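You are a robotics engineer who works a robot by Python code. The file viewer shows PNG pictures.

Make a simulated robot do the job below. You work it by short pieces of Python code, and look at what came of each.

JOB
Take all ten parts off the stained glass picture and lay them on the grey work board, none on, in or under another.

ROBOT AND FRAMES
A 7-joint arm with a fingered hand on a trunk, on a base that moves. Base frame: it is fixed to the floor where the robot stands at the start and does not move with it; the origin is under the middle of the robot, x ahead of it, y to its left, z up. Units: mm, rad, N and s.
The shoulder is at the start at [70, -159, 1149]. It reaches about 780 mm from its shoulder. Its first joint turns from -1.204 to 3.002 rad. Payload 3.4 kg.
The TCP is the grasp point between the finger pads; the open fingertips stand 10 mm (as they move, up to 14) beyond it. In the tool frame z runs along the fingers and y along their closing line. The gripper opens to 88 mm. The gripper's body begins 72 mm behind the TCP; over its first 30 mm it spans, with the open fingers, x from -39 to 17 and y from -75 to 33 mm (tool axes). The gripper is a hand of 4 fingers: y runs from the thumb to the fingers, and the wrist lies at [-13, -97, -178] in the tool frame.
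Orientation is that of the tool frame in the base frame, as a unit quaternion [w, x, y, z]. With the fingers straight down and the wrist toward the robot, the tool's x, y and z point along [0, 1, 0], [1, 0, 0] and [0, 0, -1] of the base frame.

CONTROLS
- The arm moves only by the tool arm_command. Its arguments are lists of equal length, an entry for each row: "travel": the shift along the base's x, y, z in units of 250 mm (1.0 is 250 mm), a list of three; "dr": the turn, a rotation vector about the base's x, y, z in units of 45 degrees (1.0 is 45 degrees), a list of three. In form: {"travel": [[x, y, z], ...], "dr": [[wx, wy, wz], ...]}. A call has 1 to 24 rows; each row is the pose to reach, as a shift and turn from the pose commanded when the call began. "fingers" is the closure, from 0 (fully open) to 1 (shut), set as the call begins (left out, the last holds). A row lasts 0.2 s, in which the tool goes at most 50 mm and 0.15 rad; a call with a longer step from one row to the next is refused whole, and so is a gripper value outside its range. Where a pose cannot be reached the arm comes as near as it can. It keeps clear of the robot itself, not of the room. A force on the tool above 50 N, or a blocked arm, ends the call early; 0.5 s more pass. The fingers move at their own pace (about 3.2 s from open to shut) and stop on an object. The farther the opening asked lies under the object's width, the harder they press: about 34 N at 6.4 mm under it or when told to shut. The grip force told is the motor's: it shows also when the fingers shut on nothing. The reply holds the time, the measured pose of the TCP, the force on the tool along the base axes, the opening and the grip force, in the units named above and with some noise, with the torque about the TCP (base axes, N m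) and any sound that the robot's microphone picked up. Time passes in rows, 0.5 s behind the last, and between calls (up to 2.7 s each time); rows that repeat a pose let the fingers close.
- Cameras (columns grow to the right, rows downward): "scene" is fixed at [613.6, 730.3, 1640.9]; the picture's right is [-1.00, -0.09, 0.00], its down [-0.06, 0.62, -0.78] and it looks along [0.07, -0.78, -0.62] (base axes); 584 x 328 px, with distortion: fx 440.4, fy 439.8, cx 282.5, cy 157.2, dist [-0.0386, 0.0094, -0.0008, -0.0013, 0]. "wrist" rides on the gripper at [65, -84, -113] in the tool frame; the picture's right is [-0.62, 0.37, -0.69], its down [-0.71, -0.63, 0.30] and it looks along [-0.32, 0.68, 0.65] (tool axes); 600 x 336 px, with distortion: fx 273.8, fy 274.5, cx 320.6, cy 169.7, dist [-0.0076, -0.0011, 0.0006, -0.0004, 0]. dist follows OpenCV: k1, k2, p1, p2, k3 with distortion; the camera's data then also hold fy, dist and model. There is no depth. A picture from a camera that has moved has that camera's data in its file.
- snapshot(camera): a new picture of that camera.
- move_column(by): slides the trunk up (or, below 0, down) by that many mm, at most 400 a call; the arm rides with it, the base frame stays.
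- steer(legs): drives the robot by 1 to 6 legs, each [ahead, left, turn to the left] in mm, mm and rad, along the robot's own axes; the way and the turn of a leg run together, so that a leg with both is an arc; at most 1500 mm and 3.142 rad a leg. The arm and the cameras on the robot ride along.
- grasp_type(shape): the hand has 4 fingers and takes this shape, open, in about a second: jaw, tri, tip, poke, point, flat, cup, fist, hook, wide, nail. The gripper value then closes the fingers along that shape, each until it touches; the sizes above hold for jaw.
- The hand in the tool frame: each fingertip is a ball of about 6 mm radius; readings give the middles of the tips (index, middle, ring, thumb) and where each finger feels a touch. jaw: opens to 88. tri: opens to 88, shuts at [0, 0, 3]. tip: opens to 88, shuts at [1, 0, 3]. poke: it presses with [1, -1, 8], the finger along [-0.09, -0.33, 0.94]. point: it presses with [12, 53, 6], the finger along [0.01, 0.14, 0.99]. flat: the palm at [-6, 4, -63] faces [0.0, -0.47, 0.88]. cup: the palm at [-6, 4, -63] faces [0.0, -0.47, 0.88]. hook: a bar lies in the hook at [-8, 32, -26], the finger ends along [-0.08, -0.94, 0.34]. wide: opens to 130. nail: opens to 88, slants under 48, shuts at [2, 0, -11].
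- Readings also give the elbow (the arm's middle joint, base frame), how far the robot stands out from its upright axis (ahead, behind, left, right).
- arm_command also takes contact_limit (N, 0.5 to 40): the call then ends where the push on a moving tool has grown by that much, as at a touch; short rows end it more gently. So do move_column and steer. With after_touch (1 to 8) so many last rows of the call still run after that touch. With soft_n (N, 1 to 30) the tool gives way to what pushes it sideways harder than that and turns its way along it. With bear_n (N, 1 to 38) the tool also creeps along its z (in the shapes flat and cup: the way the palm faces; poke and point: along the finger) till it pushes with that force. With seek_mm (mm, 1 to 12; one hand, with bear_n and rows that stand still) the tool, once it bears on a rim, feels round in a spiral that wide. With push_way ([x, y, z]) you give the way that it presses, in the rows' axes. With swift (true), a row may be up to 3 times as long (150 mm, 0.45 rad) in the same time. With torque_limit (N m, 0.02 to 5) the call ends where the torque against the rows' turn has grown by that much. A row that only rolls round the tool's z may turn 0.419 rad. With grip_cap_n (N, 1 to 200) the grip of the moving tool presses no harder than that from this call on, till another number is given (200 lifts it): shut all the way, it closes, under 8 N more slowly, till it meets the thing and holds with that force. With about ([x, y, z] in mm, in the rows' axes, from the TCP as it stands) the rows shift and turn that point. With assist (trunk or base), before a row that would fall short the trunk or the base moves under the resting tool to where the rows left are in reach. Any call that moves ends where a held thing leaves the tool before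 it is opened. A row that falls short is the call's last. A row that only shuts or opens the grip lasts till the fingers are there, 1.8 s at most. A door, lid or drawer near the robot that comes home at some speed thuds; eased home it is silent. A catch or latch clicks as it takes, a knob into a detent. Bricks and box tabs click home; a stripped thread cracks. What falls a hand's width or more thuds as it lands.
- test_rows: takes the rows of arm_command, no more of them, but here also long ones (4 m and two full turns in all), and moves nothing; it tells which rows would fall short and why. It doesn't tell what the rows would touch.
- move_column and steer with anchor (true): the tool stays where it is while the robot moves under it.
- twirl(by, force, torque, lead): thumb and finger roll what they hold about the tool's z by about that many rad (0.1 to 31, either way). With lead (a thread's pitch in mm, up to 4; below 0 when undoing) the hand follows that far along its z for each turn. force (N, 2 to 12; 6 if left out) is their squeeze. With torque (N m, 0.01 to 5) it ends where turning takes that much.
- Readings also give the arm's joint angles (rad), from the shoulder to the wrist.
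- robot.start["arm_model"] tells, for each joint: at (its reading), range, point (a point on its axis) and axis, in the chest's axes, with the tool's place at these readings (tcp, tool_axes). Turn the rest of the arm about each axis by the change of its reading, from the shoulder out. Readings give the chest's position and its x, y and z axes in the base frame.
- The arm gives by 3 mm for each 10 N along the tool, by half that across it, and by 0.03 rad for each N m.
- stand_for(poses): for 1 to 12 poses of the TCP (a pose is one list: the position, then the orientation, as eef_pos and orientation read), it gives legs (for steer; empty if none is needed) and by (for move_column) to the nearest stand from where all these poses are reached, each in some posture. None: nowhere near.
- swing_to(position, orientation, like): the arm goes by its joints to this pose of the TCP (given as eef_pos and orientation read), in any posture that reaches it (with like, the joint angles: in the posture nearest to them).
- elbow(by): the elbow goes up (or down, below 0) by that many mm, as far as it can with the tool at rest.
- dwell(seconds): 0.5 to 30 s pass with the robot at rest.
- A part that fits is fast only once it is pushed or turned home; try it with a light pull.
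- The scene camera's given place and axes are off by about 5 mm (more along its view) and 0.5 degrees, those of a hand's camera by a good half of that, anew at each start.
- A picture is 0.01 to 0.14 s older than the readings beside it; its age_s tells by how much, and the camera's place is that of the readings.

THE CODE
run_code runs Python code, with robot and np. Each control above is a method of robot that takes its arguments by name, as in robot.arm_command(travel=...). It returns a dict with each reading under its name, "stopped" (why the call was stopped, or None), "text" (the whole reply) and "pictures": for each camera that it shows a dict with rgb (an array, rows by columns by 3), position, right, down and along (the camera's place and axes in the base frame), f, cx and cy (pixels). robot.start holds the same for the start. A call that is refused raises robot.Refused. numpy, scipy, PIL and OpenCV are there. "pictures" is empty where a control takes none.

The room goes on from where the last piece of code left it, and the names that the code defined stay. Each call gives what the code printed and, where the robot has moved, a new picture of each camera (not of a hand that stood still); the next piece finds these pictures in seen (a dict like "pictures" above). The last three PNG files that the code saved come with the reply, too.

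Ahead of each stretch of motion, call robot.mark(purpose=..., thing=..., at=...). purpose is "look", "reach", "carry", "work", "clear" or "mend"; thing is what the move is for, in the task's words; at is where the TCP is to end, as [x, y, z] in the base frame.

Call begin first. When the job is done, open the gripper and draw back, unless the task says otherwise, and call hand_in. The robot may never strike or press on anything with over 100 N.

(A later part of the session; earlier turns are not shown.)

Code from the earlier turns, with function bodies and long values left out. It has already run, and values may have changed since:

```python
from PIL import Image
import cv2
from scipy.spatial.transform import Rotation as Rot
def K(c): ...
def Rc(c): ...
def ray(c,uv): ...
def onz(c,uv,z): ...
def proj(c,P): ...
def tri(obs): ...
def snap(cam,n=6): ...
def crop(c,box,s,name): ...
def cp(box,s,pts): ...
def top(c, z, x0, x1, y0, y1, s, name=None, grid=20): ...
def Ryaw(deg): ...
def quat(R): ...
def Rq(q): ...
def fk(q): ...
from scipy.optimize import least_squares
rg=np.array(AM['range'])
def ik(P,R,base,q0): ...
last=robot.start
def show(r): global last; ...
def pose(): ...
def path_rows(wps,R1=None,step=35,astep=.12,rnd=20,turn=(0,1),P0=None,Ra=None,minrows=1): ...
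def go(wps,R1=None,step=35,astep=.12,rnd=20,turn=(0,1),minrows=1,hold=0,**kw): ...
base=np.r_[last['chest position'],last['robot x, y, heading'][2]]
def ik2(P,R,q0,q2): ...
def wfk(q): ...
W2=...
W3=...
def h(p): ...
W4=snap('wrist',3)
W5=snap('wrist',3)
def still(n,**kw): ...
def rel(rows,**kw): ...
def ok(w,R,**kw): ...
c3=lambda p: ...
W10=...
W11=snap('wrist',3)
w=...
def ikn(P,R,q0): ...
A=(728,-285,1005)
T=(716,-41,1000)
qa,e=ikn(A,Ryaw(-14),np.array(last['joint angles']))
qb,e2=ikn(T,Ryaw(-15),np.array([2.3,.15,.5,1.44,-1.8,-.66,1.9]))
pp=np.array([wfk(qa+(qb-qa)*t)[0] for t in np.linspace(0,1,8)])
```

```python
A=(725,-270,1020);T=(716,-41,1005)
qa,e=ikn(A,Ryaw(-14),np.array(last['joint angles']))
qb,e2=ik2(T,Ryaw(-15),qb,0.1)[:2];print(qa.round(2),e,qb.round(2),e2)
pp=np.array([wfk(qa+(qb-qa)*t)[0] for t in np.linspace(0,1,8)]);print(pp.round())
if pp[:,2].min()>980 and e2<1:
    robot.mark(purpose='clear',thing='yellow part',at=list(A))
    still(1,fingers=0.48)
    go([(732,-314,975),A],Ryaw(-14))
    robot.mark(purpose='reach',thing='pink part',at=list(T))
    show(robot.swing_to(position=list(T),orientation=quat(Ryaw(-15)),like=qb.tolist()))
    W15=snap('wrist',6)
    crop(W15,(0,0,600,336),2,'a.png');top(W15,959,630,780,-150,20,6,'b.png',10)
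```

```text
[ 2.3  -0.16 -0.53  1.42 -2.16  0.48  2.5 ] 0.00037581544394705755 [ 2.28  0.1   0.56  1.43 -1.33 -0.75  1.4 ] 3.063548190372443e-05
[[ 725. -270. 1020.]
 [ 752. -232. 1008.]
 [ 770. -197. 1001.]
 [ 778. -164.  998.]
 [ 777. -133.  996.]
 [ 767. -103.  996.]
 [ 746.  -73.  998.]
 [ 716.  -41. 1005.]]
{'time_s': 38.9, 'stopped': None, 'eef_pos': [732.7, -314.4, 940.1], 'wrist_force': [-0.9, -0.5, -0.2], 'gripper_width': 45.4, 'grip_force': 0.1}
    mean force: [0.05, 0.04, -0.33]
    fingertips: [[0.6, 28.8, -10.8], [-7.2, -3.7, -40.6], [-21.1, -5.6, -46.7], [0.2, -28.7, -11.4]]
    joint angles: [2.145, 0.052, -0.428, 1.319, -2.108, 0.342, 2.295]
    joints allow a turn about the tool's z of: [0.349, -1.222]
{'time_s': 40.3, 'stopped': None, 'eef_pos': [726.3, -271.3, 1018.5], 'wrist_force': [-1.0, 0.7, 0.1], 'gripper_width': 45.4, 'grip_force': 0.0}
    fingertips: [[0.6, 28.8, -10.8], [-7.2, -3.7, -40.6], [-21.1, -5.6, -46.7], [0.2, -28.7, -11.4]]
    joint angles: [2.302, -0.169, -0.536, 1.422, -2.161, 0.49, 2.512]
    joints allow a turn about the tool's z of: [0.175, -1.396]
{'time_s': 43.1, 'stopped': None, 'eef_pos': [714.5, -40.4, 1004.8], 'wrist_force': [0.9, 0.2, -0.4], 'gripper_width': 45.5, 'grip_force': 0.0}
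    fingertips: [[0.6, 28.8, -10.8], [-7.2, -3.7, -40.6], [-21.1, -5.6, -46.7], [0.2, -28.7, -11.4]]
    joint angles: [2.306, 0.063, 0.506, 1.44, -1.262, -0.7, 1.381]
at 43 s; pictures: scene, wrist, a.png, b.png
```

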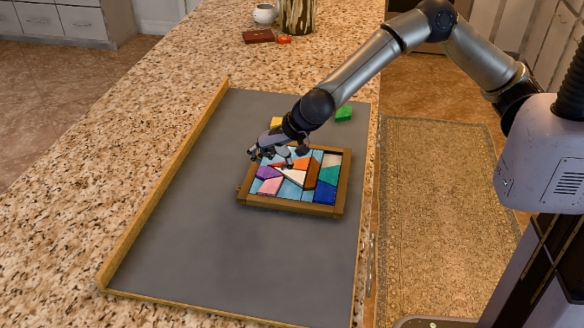

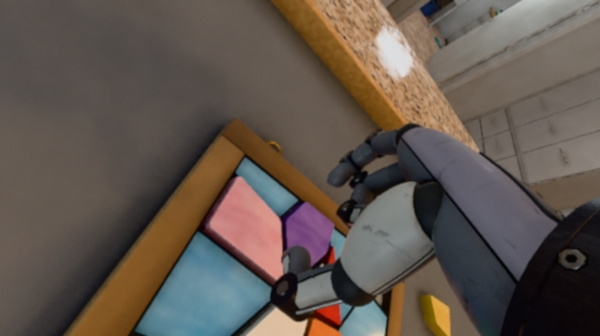

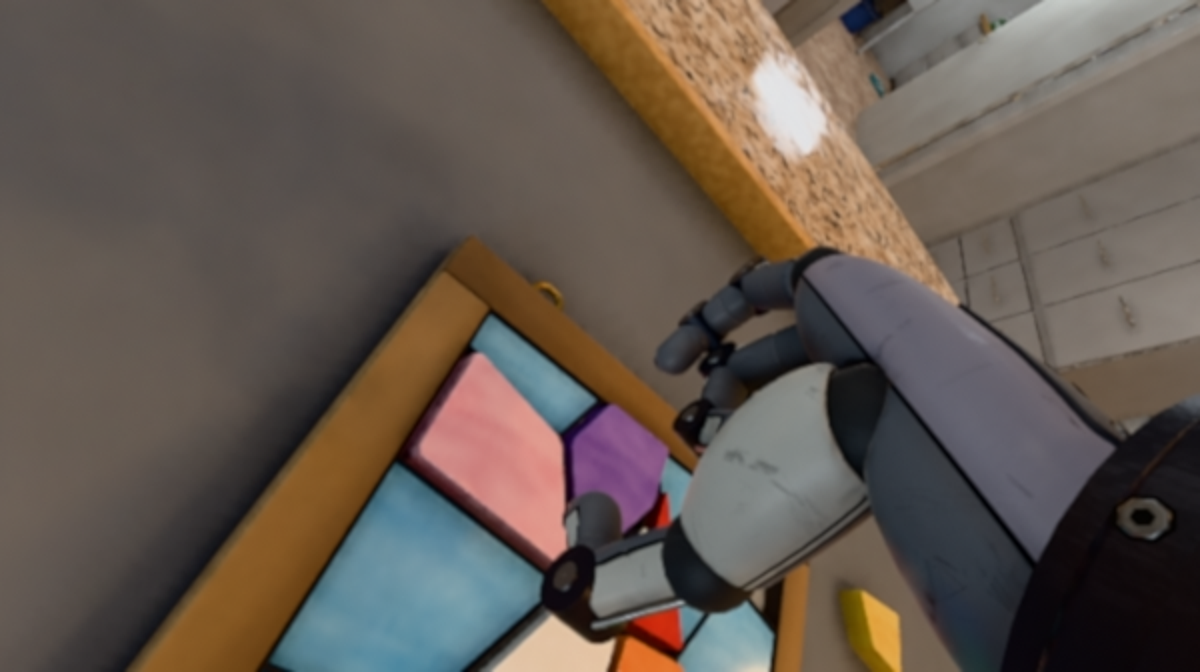

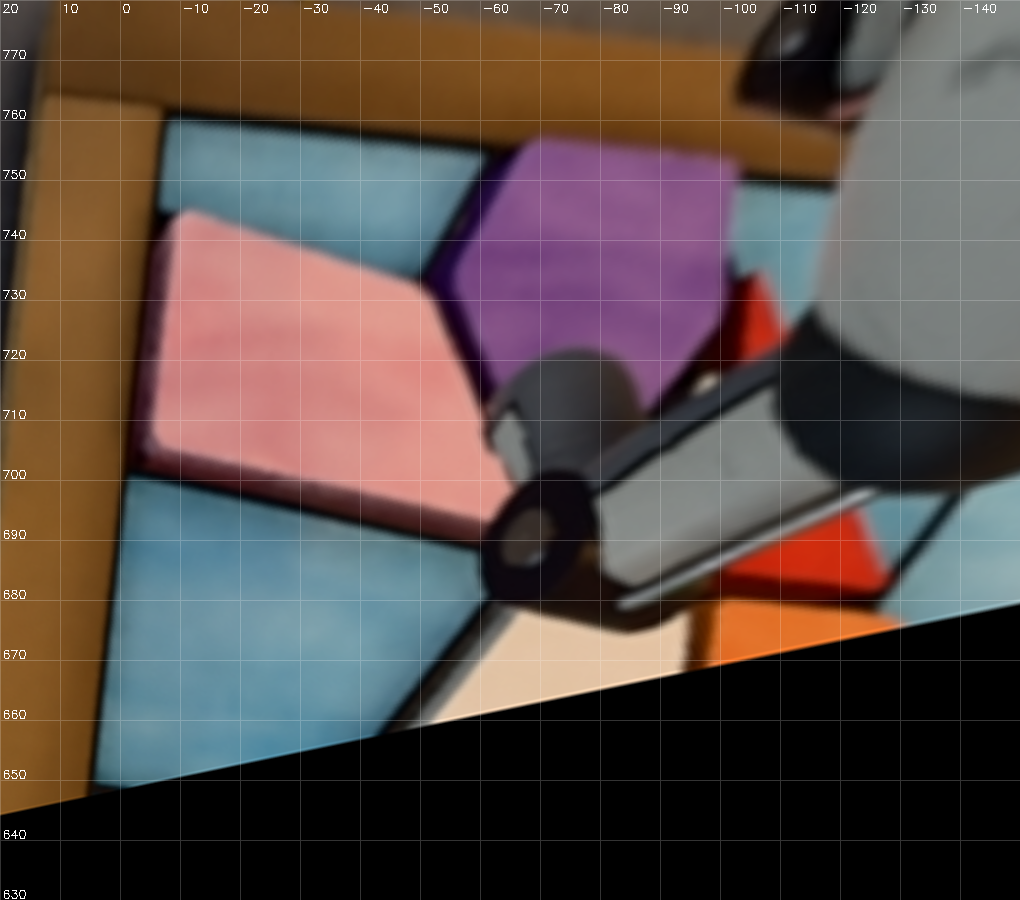

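```python
from scipy.ndimage import map_coordinates,gaussian_filter1d
poly={'pink':[(745.5,-11),(731,-54),(689,-74),(705,-7)],
'purple':[(756,-70),(752,-107),(725,-104),(687,-77),(732,-58)],
'white':[(721,-104),(636,-96),(643,-46)],
'red':[(738,-110),(678.5,-134),(682,-104)],
'orange':[(678,-104),(674.5,-136),(630,-153),(636,-99.5)],
'brown':[(637,-38),(624,-159),(605.5,-130),(614,-44)],
'teal':[(607,-70),(603,-110),(557,-129),(565,-50)],
'blue':[(615,-1),(608,-67),(565.5,-46),(569,3)],
'green':[(602,-115),(594.5,-188),(550,-183),(556,-135)],
'yellow':[(745,-156.5),(739.5,-203),(703,-199),(716,-168)]}
p_,R_=pose();CT_R=R_.T@Rc(W15);CT_p=R_.T@(W15['position']-p_)
handmask=np.zeros((336,600),np.uint8)
cv2.fillPoly(handmask,[np.array([(318,185),(325,155),(372,120),(420,116),(600,190),(600,336),(275,336),(258,300),(255,265),(285,222),(325,222),(330,205)])],1)
HE=np.zeros(6)
def adj(c,he=None,d=None):
    he=HE if he is None else he
    o=dict(c);R=Rc(c);p=c['position']+R@he[:3];R=R@Rot.from_rotvec(he[3:]).as_matrix()
    if d is not None: p=p+d[:3];R=Rot.from_rotvec(d[3:]).as_matrix()@R
    o['position']=p;o['right'],o['down'],o['along']=R.T;return o
def edgepts(c,names,z,rad):
    out=[];im=c['rgb'].astype(float)
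    for n in names:
        V=np.array(poly[n],float);cen=V.mean(0)
        for i in range(len(V)):
            a,b=V[i],V[(i+1)%len(V)];L=np.linalg.norm(b-a);nn=np.array([(b-a)[1],-(b-a)[0]])/L
            if nn@(a-cen)<0: nn=-nn
            for t in np.arange(5,L-4,4)/L:
                m=a+(b-a)*t;ss=np.arange(-rad-1,rad+1.01,.1)
                P=np.c_[m+ss[:,None]*nn,np.full(len(ss),z)]
                if (P[0]-c['position'])@c['along']<30: continue
                uv=proj(c,P)
                if uv.min()<2 or uv[:,0].max()>597 or uv[:,1].max()>333: continue
                if handmask[uv[:,1].astype(int),uv[:,0].astype(int)].any(): continue
                col=np.array([map_coordinates(im[...,k],[uv[:,1],uv[:,0]],order=1) for k in range(3)]).T
                g=np.linalg.norm(gaussian_filter1d(col,4,axis=0,order=1),axis=1)
                pk=[j for j in range(10,len(g)-10) if g[j]>=g[j-1] and g[j]>=g[j+1] and g[j]>max(.4*g.max(),.6)]
                if pk: out.append((n,i,uv[pk[0]],ss[pk[0]],nn))
    return out
ALL=list(poly)
views=[[W2,ALL],[W3,ALL],[W4,ALL],[W5,ALL],[W10,[n for n in ALL if n!='green']],[W11,[n for n in ALL if n!='green']],[W15,ALL[:8]]]
ZT=959.;D={}
def bundle(its=(4.5,3,2)):
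    global HE,ZT
    for rad in its:
        obs=[edgepts(adj(c,HE,D.get(j)),nm,ZT,rad) for j,(c,nm) in enumerate(views)]
        off={};k=0
        for n in ALL: off[n]=k;k+=len(poly[n])
        V0=np.concatenate([poly[n] for n in ALL]).astype(float);nv=len(views)
        pre=[]
        for (c,_),o in zip(views,obs):
            pn=cv2.undistortPoints(np.array([x[2] for x in o]).reshape(-1,1,2),K(c),c['dist']).reshape(-1,2)
            pre.append((np.c_[pn,np.ones(len(pn))],np.array([off[x[0]]+x[1] for x in o]),np.array([off[x[0]]+(x[1]+1)%len(poly[x[0]]) for x in o])))
        def f(x,raw=False):
            he=x[:6];z=x[6];d=x[7:7+6*nv].reshape(-1,6);V=x[7+6*nv:].reshape(-1,2);r=[]
            for j,((c,_),(pn,ia,ib)) in enumerate(zip(views,pre)):
                cc=adj(c,he,d[j]);dd=pn@Rc(cc).T;P=(cc['position']+dd*((z-cc['position'][2])/dd[:,2])[:,None])[:,:2]
                e=V[ib]-V[ia];w=P-V[ia];r.append((e[:,0]*w[:,1]-e[:,1]*w[:,0])/np.linalg.norm(e,axis=1))
            if raw: return r
            r=np.concatenate(r);r=np.sign(r)*np.sqrt(np.log1p((r/.5)**2))*.7
            return np.r_[r,he[:3]/2,he[3:]/.004,(d[:,:3]/.7).ravel(),(d[:,3:]/.002).ravel(),((V-V0)/10).ravel(),(z-958.8)/1.]
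        x0=np.r_[HE,ZT,np.concatenate([D.get(j,np.zeros(6)) for j in range(nv)]),V0.ravel()]
        s=least_squares(f,x0,x_scale='jac',max_nfev=40);x=s.x
        HE=x[:6];ZT=x[6]
        for j in range(nv): D[j]=x[7+6*j:13+6*j]
        V=x[7+6*nv:].reshape(-1,2)
        for n in ALL: poly[n]=V[off[n]:off[n]+len(poly[n])]
    print('HE',HE.round(4),'ZT',round(ZT,1),'res',[(len(r),round(float(np.median(abs(r))),2)) for r in f(x,True)])
    for j in range(nv): print(j,D[j][:3].round(1),D[j][3:].round(4))
def centroid(V):
    V=np.array(V);W=np.roll(V,-1,0);cr=V[:,0]*W[:,1]-V[:,1]*W[:,0];return ((V+W)*cr[:,None]).sum(0)/(3*cr.sum())
bundle()
for n in ALL: print(n,np.round(poly[n],1).tolist(),centroid(poly[n]).round(1))
def overlay(c,name,box=(530,780,-220,30),s=4,names=None,marks=()):
    im=top(c,ZT,*box,s,None,10)
    for n in names or ALL:
        V=np.array(poly[n]);cv2.polylines(im,[np.c_[(box[3]-V[:,1])*s,(box[1]-V[:,0])*s].round().astype(np.int32)],True,(0,255,255),1)
    for m in marks: cv2.circle(im,(int((box[3]-m[1])*s),int((box[1]-m[0])*s)),int(6*s),(255,255,0),1)
    Image.fromarray(im).save(name)
overlay(adj(W3,HE,D[1]),'a.png');overlay(adj(W15,HE,D[6]),'b.png')
```

```text
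HE [ 2.8528e+00 -7.0270e-01 -2.7212e+00 -2.3000e-03 -3.0000e-03 -1.0000e-03] ZT 957.8 res [(343, 0.11), (385, 0.1), (345, 0.1), (309, 0.1), (146, 0.1), (130, 0.13), (42, 0.08)]
0 [0.2 0.3 0.1] [ 0.0007 -0.0009  0.0006]
1 [-0.2  0.5 -0.7] [ 0.0003  0.001  -0.0001]
2 [-0.1 -0.8  0.1] [-0.0014  0.0011 -0.0008]
3 [0.3 0.3 0.1] [0.0011 0.0006 0.0002]
4 [-0.   0.3  0.7] [ 0.0001 -0.0008  0.0002]
5 [-0.2 -0.1  0.2] [-0.0002 -0.      0.0005]
6 [-0.1 -0.4 -0. ] [-0.0005  0.0001 -0.0006]
pink [[747.3, -11.3], [733.2, -54.4], [691.4, -72.8], [706.5, -7.0]] [718.3 -36. ]
purple [[759.1, -71.9], [755.2, -108.1], [728.2, -105.2], [693.0, -76.7], [734.2, -58.3]] [732.3 -83.2]
white [[721.3, -104.4], [638.5, -95.1], [644.2, -43.7]] [668.  -81.1]
red [[738.6, -110.1], [681.5, -133.7], [684.8, -104.2]] [ 701.6 -116. ]
orange [[680.4, -103.7], [677.0, -136.0], [632.0, -154.1], [638.2, -99.2]] [ 655.  -123.6]
brown [[641.0, -35.3], [626.8, -161.4], [606.5, -129.2], [616.2, -41.3]] [623.3 -92.1]
teal [[608.9, -70.6], [604.5, -110.3], [557.0, -130.0], [565.7, -47.6]] [581.4 -89.5]
blue [[616.1, 3.3], [609.7, -65.6], [566.1, -43.0], [571.7, 7.5]] [592.  -24.9]
green [[604.0, -115.2], [594.7, -190.0], [550.2, -184.9], [555.9, -135.3]] [ 577.8 -156. ]
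yellow [[749.5, -157.6], [744.0, -206.8], [707.1, -202.5], [719.3, -169.5]] [ 731. -185.]
at 43 s; pictures: a.png, b.png
```

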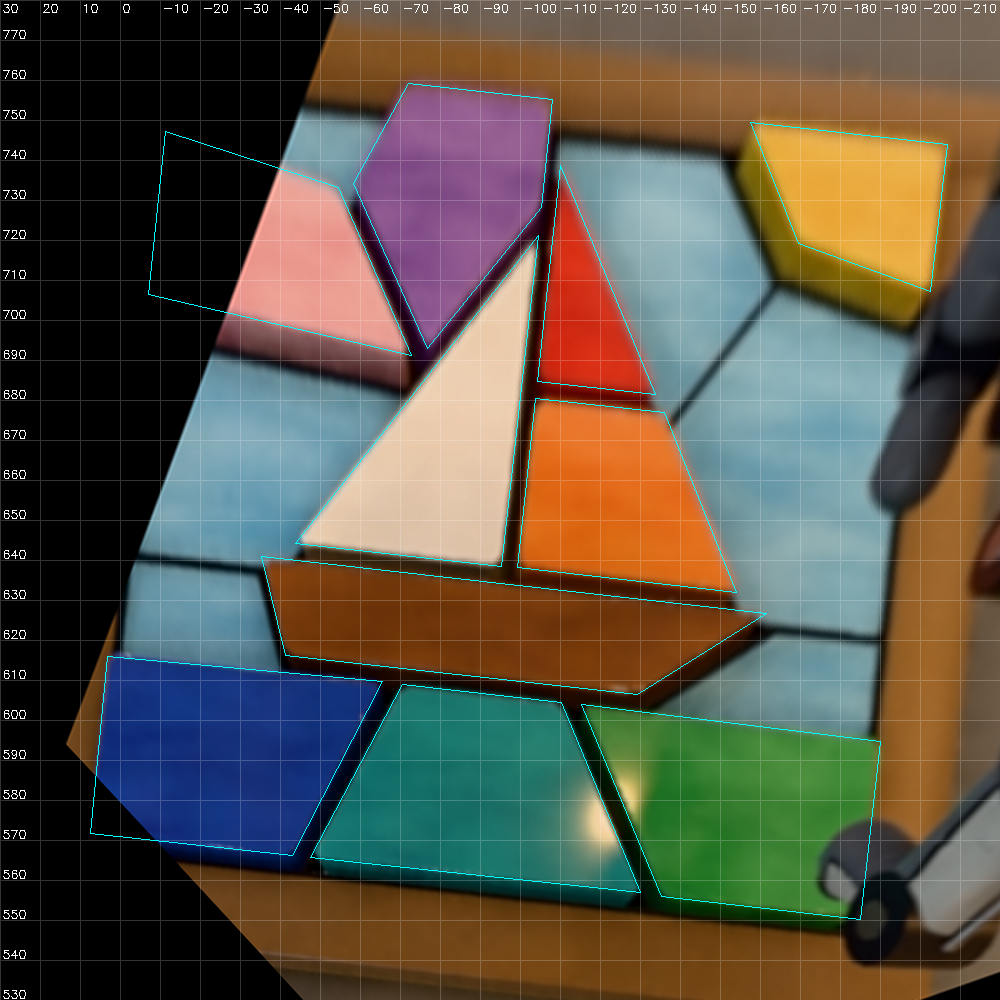

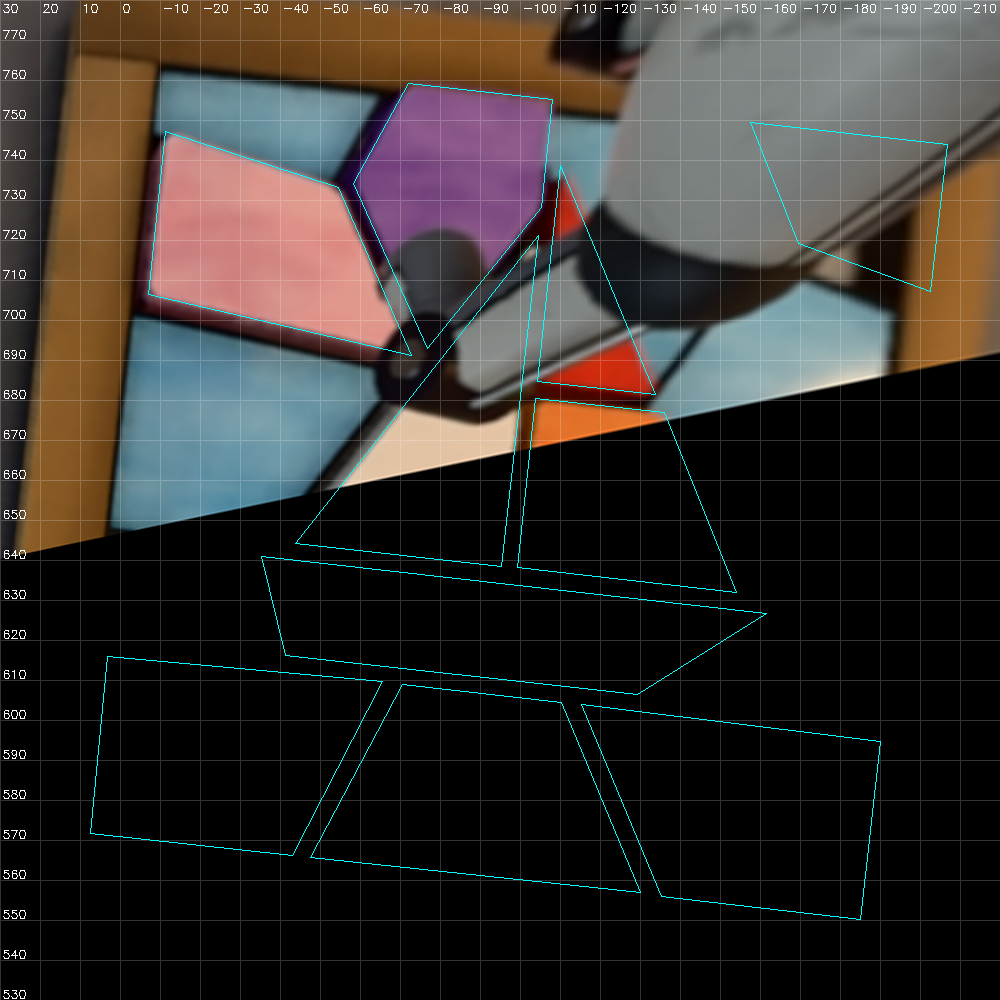

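```python
robot.mark(purpose='reach',thing='pink part',at=[719,-35.5,946])
go([(719,-35.5,962)],Ryaw(-15.5),step=22,fingers=0.46)
r=go([(719,-35.5,941)],Ryaw(-15.5),step=5,contact_limit=3.5)
W16=snap('wrist',3)
if r['eef_pos'][2]<949:
    r=still(3,fingers=1,grip_cap_n=8,bear_n=3)
    W17=snap('wrist',2);crop(W17,(150,60,450,336),3,'a.png')
    if 28<r['gripper_width']<42:
        robot.mark(purpose='carry',thing='pink part',at=[740,110,940])
        rel([(0,0,z) for z in (4,10,18,26,35)])
        W18=snap('wrist',4);crop(W18,(150,60,450,336),3,'b.png')
        S=snap('scene',3);crop(S,(220,110,360,220),7,'c.png')
```

```text
{'time_s': 44.1, 'stopped': None, 'eef_pos': [722.0, -35.7, 961.8], 'wrist_force': [0.0, 0.4, 0.7], 'gripper_width': 47.3, 'grip_force': 0.0}
    fingertips: [[1.4, 29.6, -11.3], [-7.2, -3.7, -40.6], [-21.1, -5.6, -46.7], [0.4, -29.0, -10.7]]
    joint angles: [2.218, -0.009, 0.449, 1.396, -1.293, -0.646, 1.468]
    joints allow a turn about the tool's z of: [1.222, -1.92]
{'time_s': 46.1, 'stopped': "stopped in row 6: the force on the tool changed by as much as was asked; the commanded pose now lies on the row's line, as far along as the tool got", 'eef_pos': [717.9, -35.4, 944.1], 'wrist_force': [-0.5, -0.5, 0.4], 'gripper_width': 47.5, 'grip_force': 0.0}
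    fingertips: [[1.4, 29.6, -11.3], [-7.2, -3.7, -40.6], [-21.1, -5.6, -46.7], [0.4, -29.0, -10.7]]
    touch: [-, -, -, [-3.4, -26.7, -3.9]]
    joint angles: [2.194, -0.023, 0.429, 1.417, -1.356, -0.611, 1.553]
    joints allow a turn about the tool's z of: [1.222, -1.92]
    stopped in row 6: the force on the tool changed by as much as was asked; the commanded pose now lies on the row's line, as far along as the tool got
{'time_s': 48.0, 'stopped': None, 'eef_pos': [717.7, -35.4, 944.3], 'wrist_force': [-0.4, 0.5, 4.5], 'gripper_width': 38.0, 'grip_force': 7.7}
    mean force: [0.49, 0.76, 3.62]
    fingertips: [[1.1, 24.4, -10.3], [-6.7, -3.3, -48.3], [-20.5, -4.9, -53.4], [1.1, -27.4, -11.3]]
    touch: [[-1.8, 20.6, -5.1], -, -, [-2.9, -22.5, -4.1]]
    joint angles: [2.196, -0.024, 0.428, 1.419, -1.358, -0.609, 1.557]
    joints allow a turn about the tool's z of: [1.222, -1.92]
{'time_s': 49.5, 'stopped': None, 'eef_pos': [718.8, -36.0, 977.1], 'wrist_force': [0.1, -0.1, -0.6], 'gripper_width': 31.8, 'grip_force': 8.2}
    fingertips: [[0.6, 20.9, -11.2], [-7.3, -1.7, -48.5], [-21.0, -4.0, -55.6], [1.2, -24.5, -10.3]]
    touch: [[-0.5, 17.7, -7.9], -, -, [-1.6, -20.2, -4.7]]
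    joint angles: [2.257, 0.005, 0.464, 1.424, -1.292, -0.661, 1.466]
    joints allow a turn about the tool's z of: [1.222, -1.92]
at 50 s; pictures: scene, wrist, a.png, b.png, c.png
```

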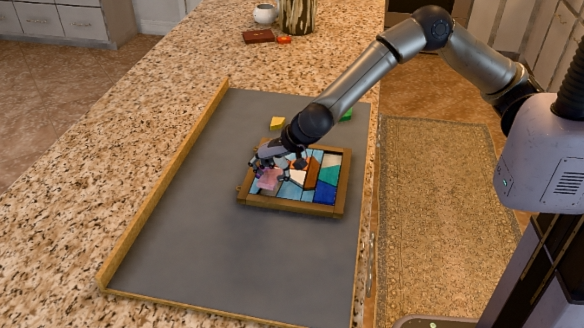

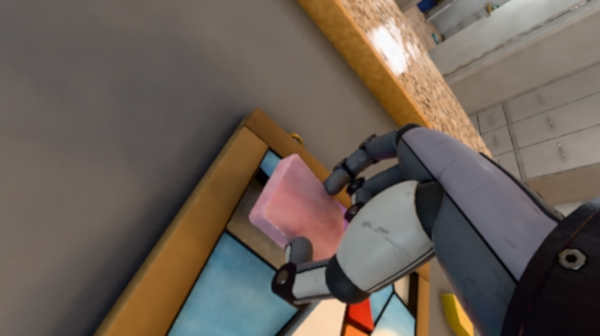

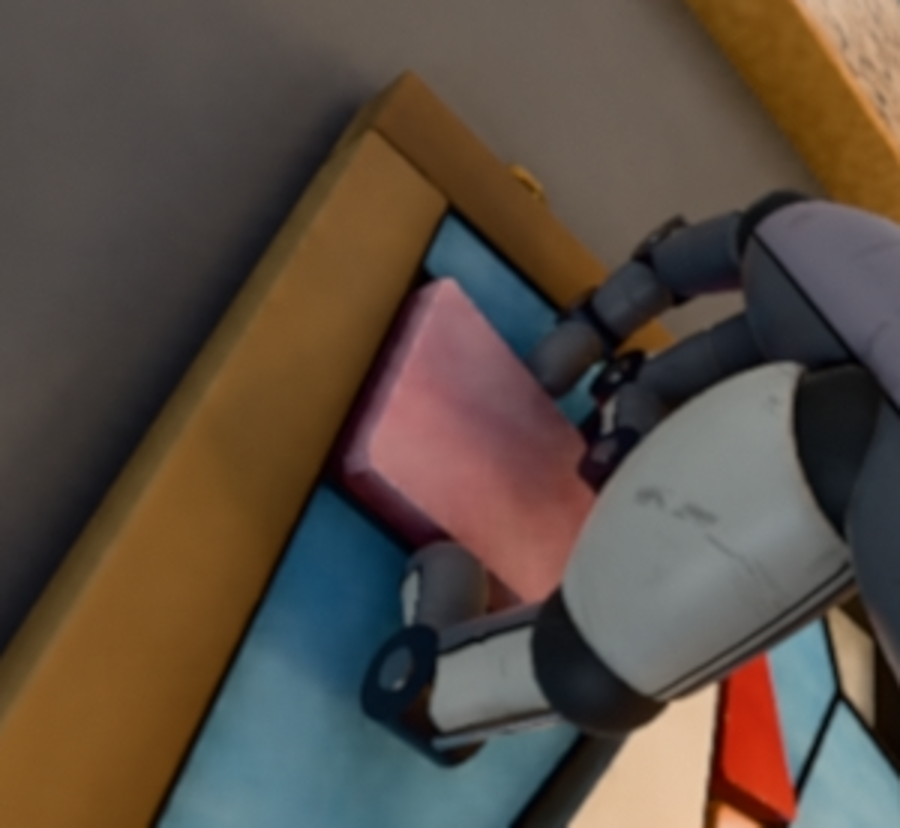

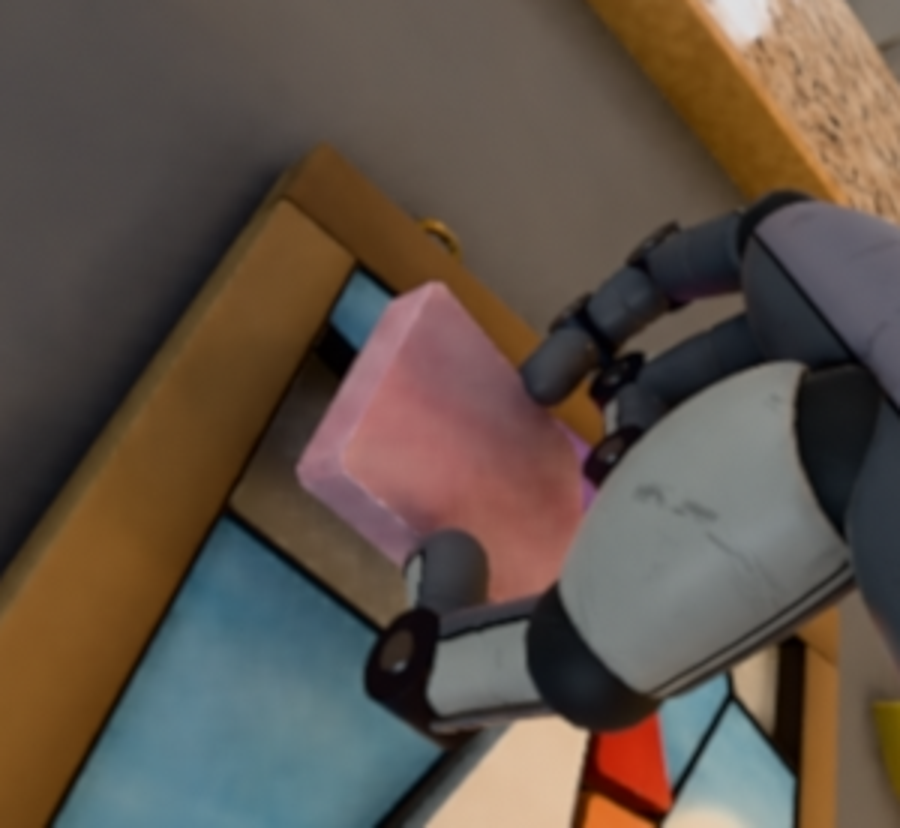

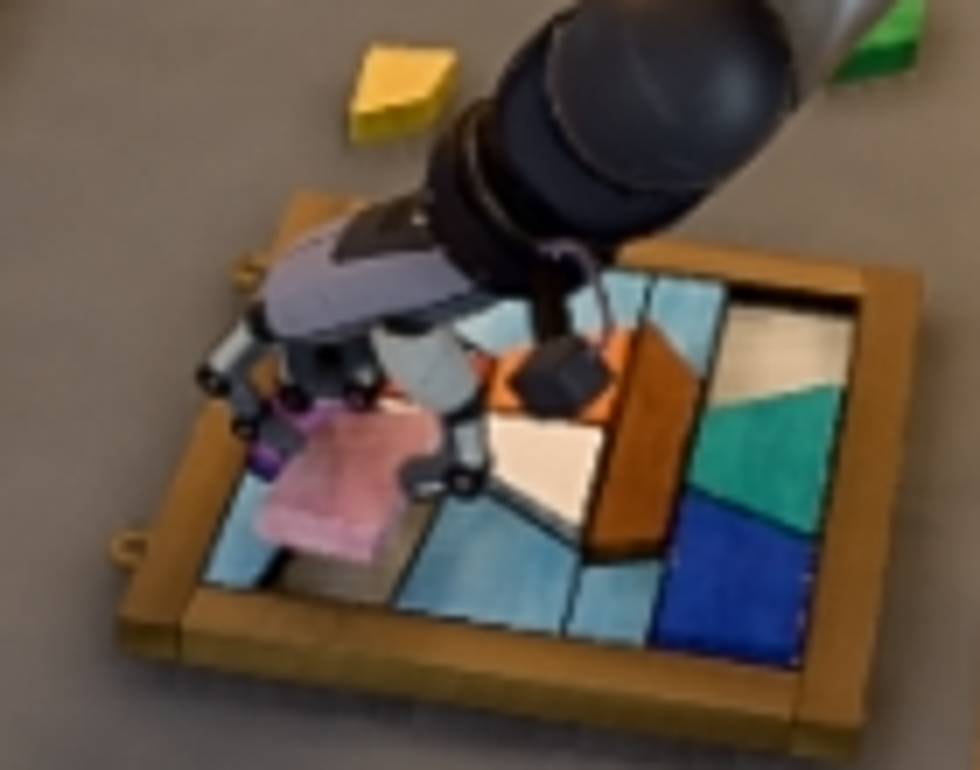

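```python
w=[(735,95,982),(735,95,948)]
if ok(w+[(735,95,935)],Ryaw(-5),rnd=25):
    robot.mark(purpose='carry',thing='pink part',at=[735,95,939])
    go(w,Ryaw(-5),rnd=25,step=28)
    r=go([(735,95,926)],Ryaw(-5),step=4,contact_limit=2.5)
    W19=snap('wrist',3)
    crop(W19,(150,60,450,336),3,'a.png')
    S=snap('scene',10);crop(S,(220,120,370,230),8,'c.png')
```

```text
{'time_s': 51.7, 'stopped': None, 'eef_pos': [734.6, 94.3, 948.2], 'wrist_force': [0.5, -0.1, -0.5], 'gripper_width': 31.8, 'grip_force': 8.2}
    fingertips: [[0.6, 20.9, -11.2], [-7.3, -1.7, -48.5], [-21.0, -4.0, -55.6], [1.2, -24.5, -10.3]]
    touch: [[0.1, 18.3, -8.0], -, -, [-2.1, -20.0, -4.8]]
    joint angles: [2.0, -0.23, 0.607, 1.007, -1.216, -0.744, 1.253]
    joints allow a turn about the tool's z of: [0.349, -1.396]
{'time_s': 53.3, 'stopped': "stopped in row 5: the force on the tool changed by as much as was asked; the commanded pose now lies on the row's line, as far along as the tool got", 'eef_pos': [733.7, 95.3, 941.5], 'wrist_force': [-0.6, 0.0, -1.1], 'gripper_width': 32.6, 'grip_force': 7.5}
    fingertips: [[0.4, 21.9, -11.5], [-7.3, -1.7, -48.5], [-21.0, -4.0, -55.6], [1.2, -24.5, -10.3]]
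    touch: [[0.6, 17.8, -7.6], -, -, [-1.2, -20.3, -5.1]]
    joint angles: [1.988, -0.237, 0.593, 1.002, -1.218, -0.731, 1.262]
    joints allow a turn about the tool's z of: [0.349, -1.396]
    stopped in row 5: the force on the tool changed by as much as was asked; the commanded pose now lies on the row's line, as far along as the tool got
at 53 s; pictures: scene, wrist, a.png, c.png
```

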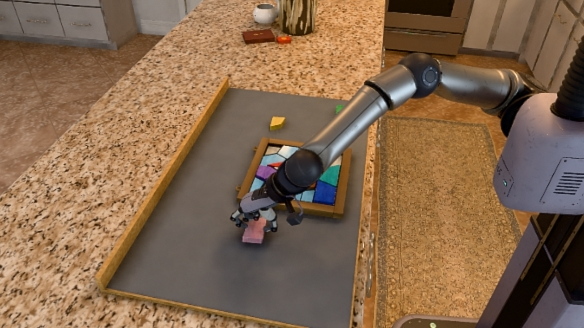

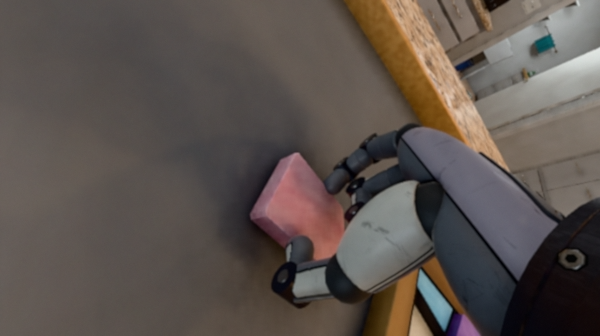

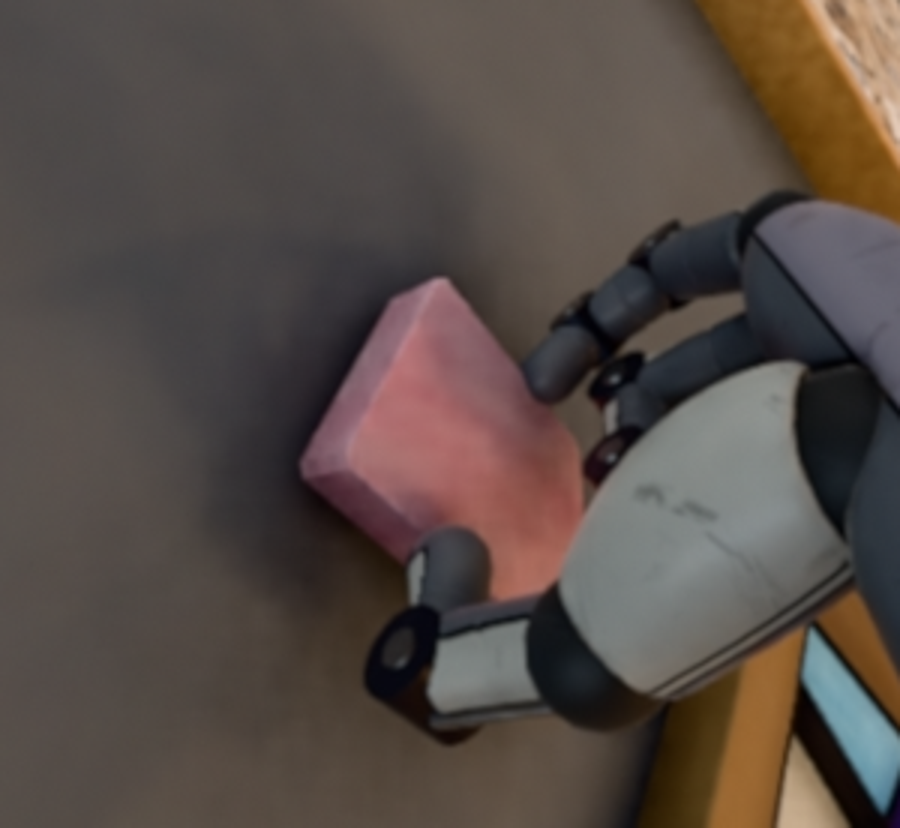

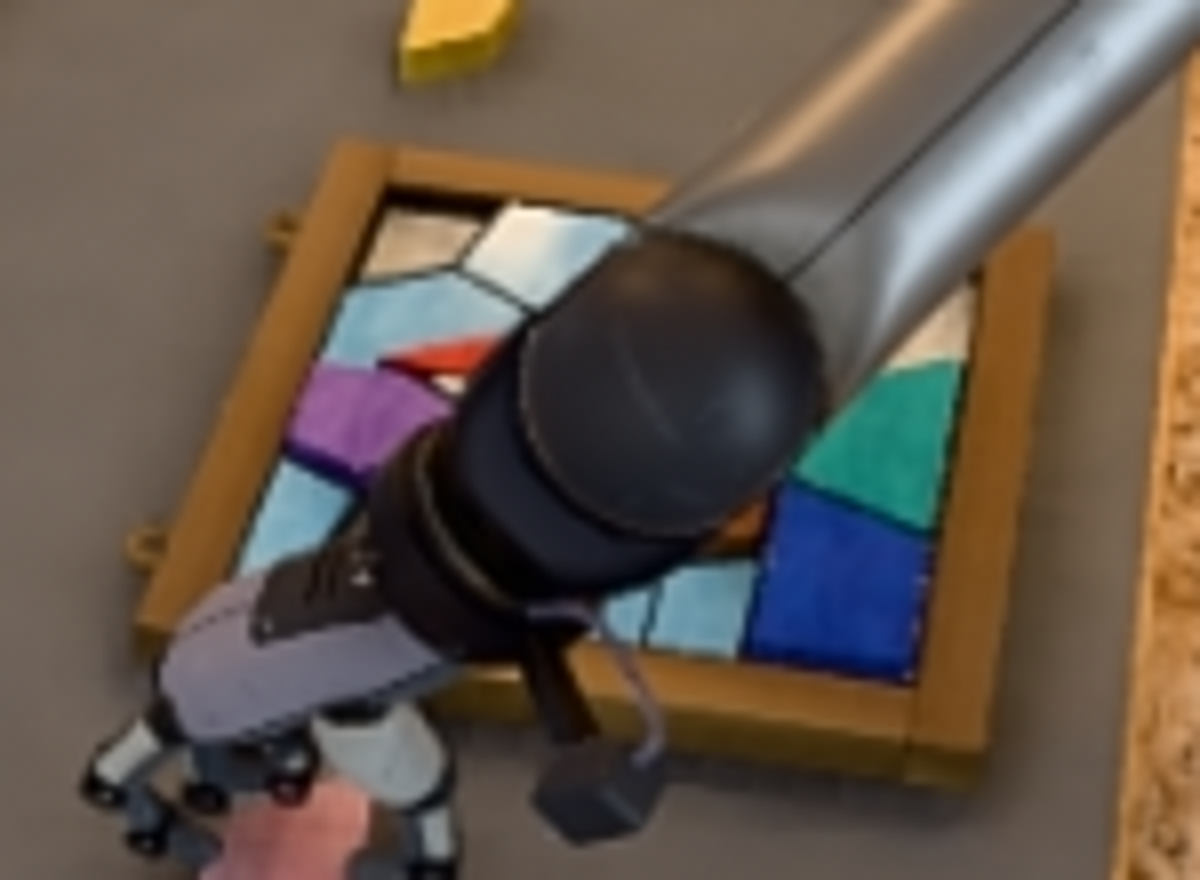

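```python
w=[(734,95,992),(610,-5,998),(592.5,-19,985)]
if ok(w+[(592.5,-19,955),(592.5,-19,990),(590,215,990),(590,215,945)],Ryaw(-6),rnd=25):
    robot.mark(purpose='clear',thing='pink part',at=[734,95,985])
    still(1,fingers=0.48)
    robot.mark(purpose='reach',thing='blue part',at=[592.5,-19,958])
    go(w,Ryaw(-6),rnd=30,step=38)
    W20=snap('wrist',6)
    show(robot.grasp_type(shape='tri'))
    crop(W20,(0,0,600,336),2,'a.png');overlay(adj(W20),'b.png')
    S=snap('scene',10);crop(S,(220,120,370,230),8,'c.png')
```

```text
{'time_s': 54.7, 'stopped': None, 'eef_pos': [733.3, 95.3, 942.0], 'wrist_force': [0.7, -0.4, -0.6], 'gripper_width': 45.5, 'grip_force': 0.1}
    mean force: [0.07, 0.09, -0.16]
    fingertips: [[0.2, 28.0, -10.6], [-7.2, -2.7, -40.2], [-20.9, -6.1, -47.7], [-0.3, -29.7, -11.0]]
    joint angles: [1.991, -0.239, 0.592, 1.009, -1.22, -0.73, 1.269]
    joints allow a turn about the tool's z of: [0.349, -1.396]
{'time_s': 56.9, 'stopped': None, 'eef_pos': [592.3, -20.0, 984.5], 'wrist_force': [-0.5, -0.2, 0.8], 'gripper_width': 45.5, 'grip_force': 0.1}
    fingertips: [[0.2, 28.0, -10.6], [-6.8, -2.9, -38.8], [-20.9, -6.1, -47.7], [-0.3, -29.7, -11.0]]
    joint angles: [2.637, -0.072, 0.424, 2.023, -1.541, -0.421, 1.873]
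    joints allow a turn about the tool's z of: [1.047, -3.316]
{'time_s': 57.8, 'stopped': None, 'eef_pos': [592.3, -19.8, 984.3], 'wrist_force': [-0.7, 0.5, 0.0], 'gripper_width': 80.8, 'grip_force': 0.1}
    fingertips: [[6.9, 49.4, 1.5], [-8.2, 46.9, 4.0], [-20.9, -6.1, -47.7], [0.0, -49.7, 1.2]]
    joint angles: [2.635, -0.07, 0.426, 2.021, -1.536, -0.424, 1.868]
at 58 s; pictures: scene, wrist, a.png, b.png, c.png
```

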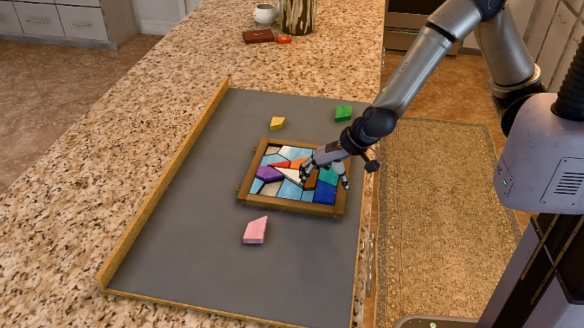

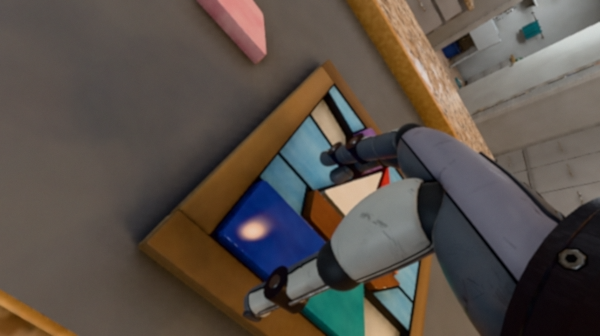

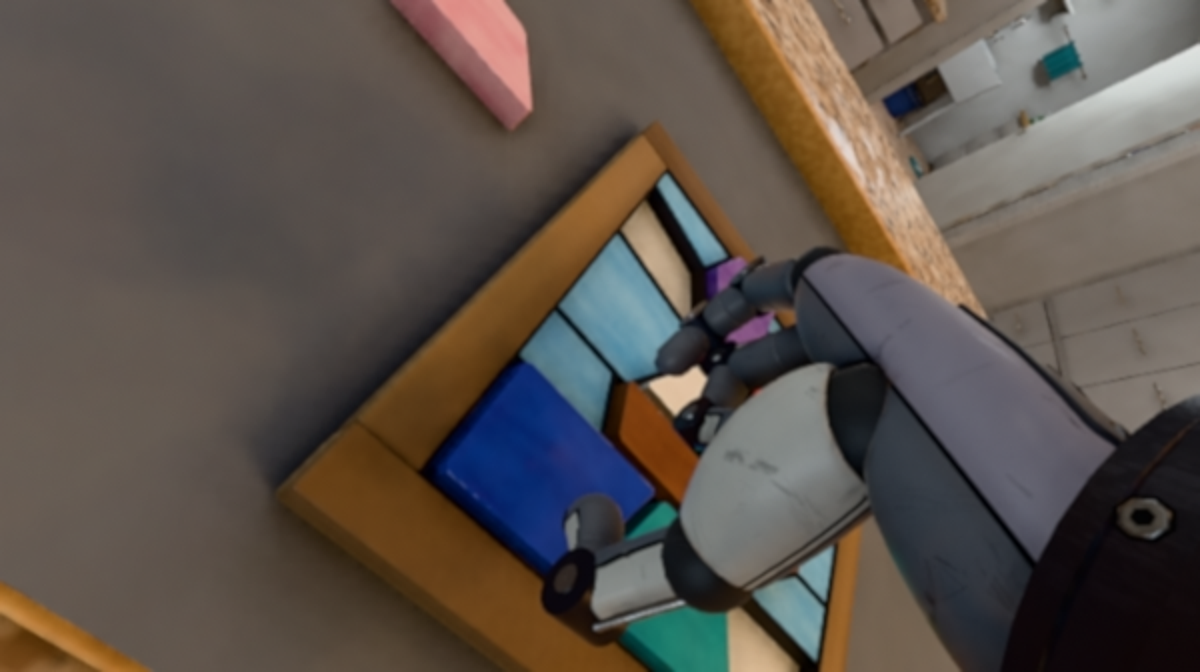

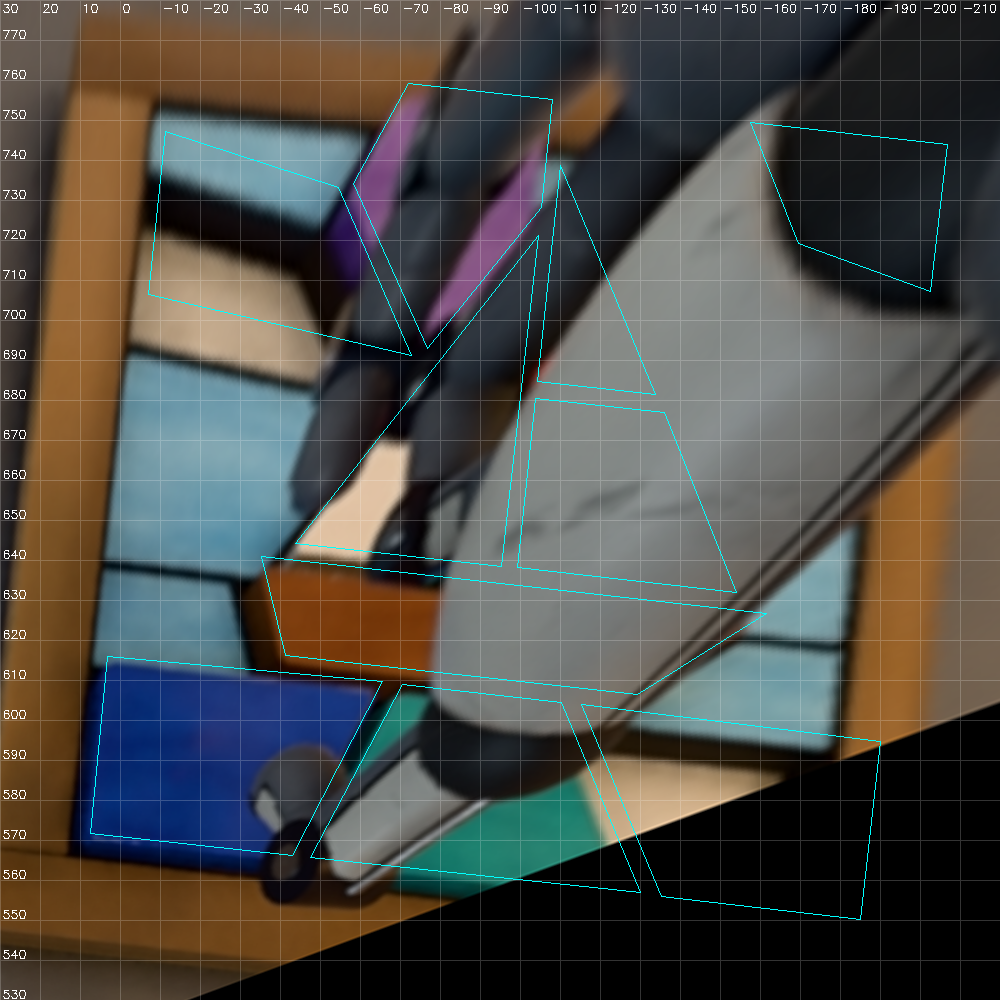

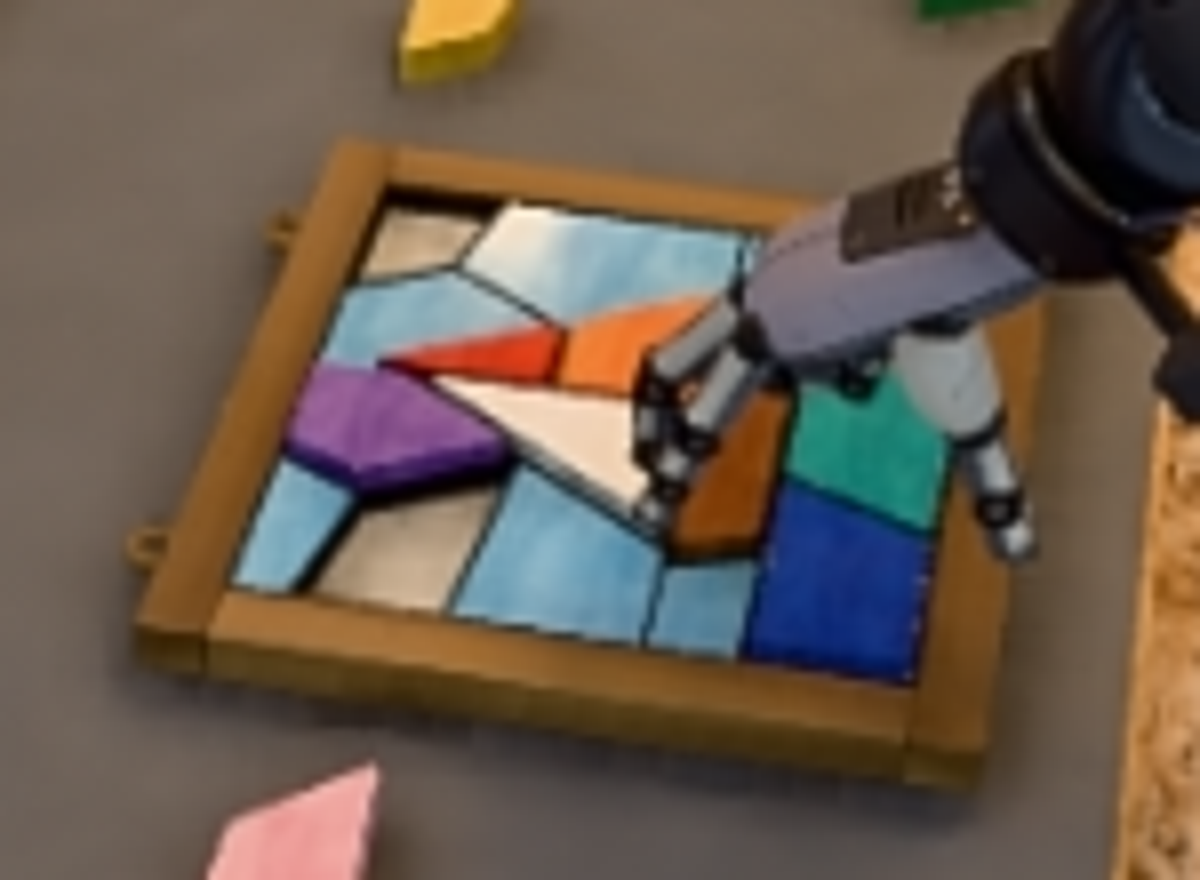

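```python
views.append([W20,['purple','white','brown','teal','blue']]);views.append([W16,['pink']])
bundle()
for n in ALL: print(n,np.round(poly[n],1).tolist(),centroid(poly[n]).round(1))
r=go([(592,-18,972)],Ryaw(-6),step=5,fingers=0.37,hold=1)
W21=snap('wrist',3);crop(W21,(150,60,450,336),3,'a.png')
p,R=pose();tips=np.array(last['fingertips'])@R.T+p;print(tips.round(1))
```

```text
HE [ 3.0725e+00 -8.2580e-01 -2.7641e+00 -1.8000e-03 -3.3000e-03 -2.1000e-03] ZT 957.8 res [(339, 0.11), (381, 0.11), (340, 0.1), (305, 0.1), (146, 0.1), (130, 0.13), (42, 0.1), (29, 0.1), (14, 0.1)]
0 [0.1 0.2 0.2] [ 0.0007 -0.001   0.0007]
1 [-0.4  0.5 -0.6] [ 0.0004  0.0014 -0.0002]
2 [-0.3 -0.8  0. ] [-0.0015  0.0013 -0.0009]
3 [ 0.2  0.3 -0. ] [0.0012 0.0008 0.0001]
4 [-0.   0.4  0.6] [ 0.0003 -0.0007  0.0002]
5 [-0.2  0.   0.1] [-0.0002  0.0001  0.0006]
6 [-0.2 -0.2 -0.1] [-0.0002  0.0002 -0.0006]
7 [ 0.6 -0.3  0.4] [-0.0006 -0.001   0.0002]
8 [ 0.1  0.1 -0. ] [ 0.0001 -0.      0.0001]
pink [[747.5, -11.1], [733.2, -54.2], [691.5, -72.6], [706.4, -6.9]] [718.3 -35.9]
purple [[759.3, -71.8], [755.4, -107.9], [728.3, -105.1], [693.1, -76.6], [734.3, -58.1]] [732.5 -83.1]
white [[721.4, -104.3], [638.6, -95.1], [644.2, -43.7]] [668.1 -81. ]
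red [[738.8, -110.0], [681.6, -133.7], [684.9, -104.1]] [ 701.8 -115.9]
orange [[680.6, -103.6], [677.1, -136.0], [632.2, -154.2], [638.3, -99.2]] [ 655.2 -123.6]
brown [[646.7, -34.1], [626.0, -160.2], [606.6, -129.2], [616.2, -41.1]] [625.  -89.6]
teal [[608.9, -70.5], [604.6, -110.3], [557.0, -130.2], [565.6, -47.6]] [581.4 -89.5]
blue [[615.9, 3.1], [609.7, -65.6], [566.2, -43.0], [571.4, 8.4]] [591.8 -24.7]
green [[604.1, -115.3], [594.9, -190.2], [550.2, -185.2], [555.9, -135.4]] [ 577.8 -156.2]
yellow [[749.8, -157.5], [744.3, -206.8], [707.4, -202.6], [719.6, -169.5]] [ 731.2 -185. ]
{'time_s': 59.3, 'stopped': None, 'eef_pos': [593.6, -17.6, 971.3], 'wrist_force': [0.7, -0.2, 0.1], 'gripper_width': 55.7, 'grip_force': 0.0}
    fingertips: [[6.7, 32.9, 3.3], [-7.1, 34.5, 2.6], [-21.3, -6.1, -46.3], [-0.6, -34.0, 3.6]]
    joint angles: [2.609, -0.106, 0.412, 2.018, -1.597, -0.403, 1.951]
    joints allow a turn about the tool's z of: [1.047, -3.316]
[[ 627.   -14.4  968. ]
 [ 627.2  -28.3  968.8]
 [ 585.2  -37.9 1017.7]
 [ 559.7  -14.6  967.6]]
at 59 s; pictures: scene, wrist, a.png
```

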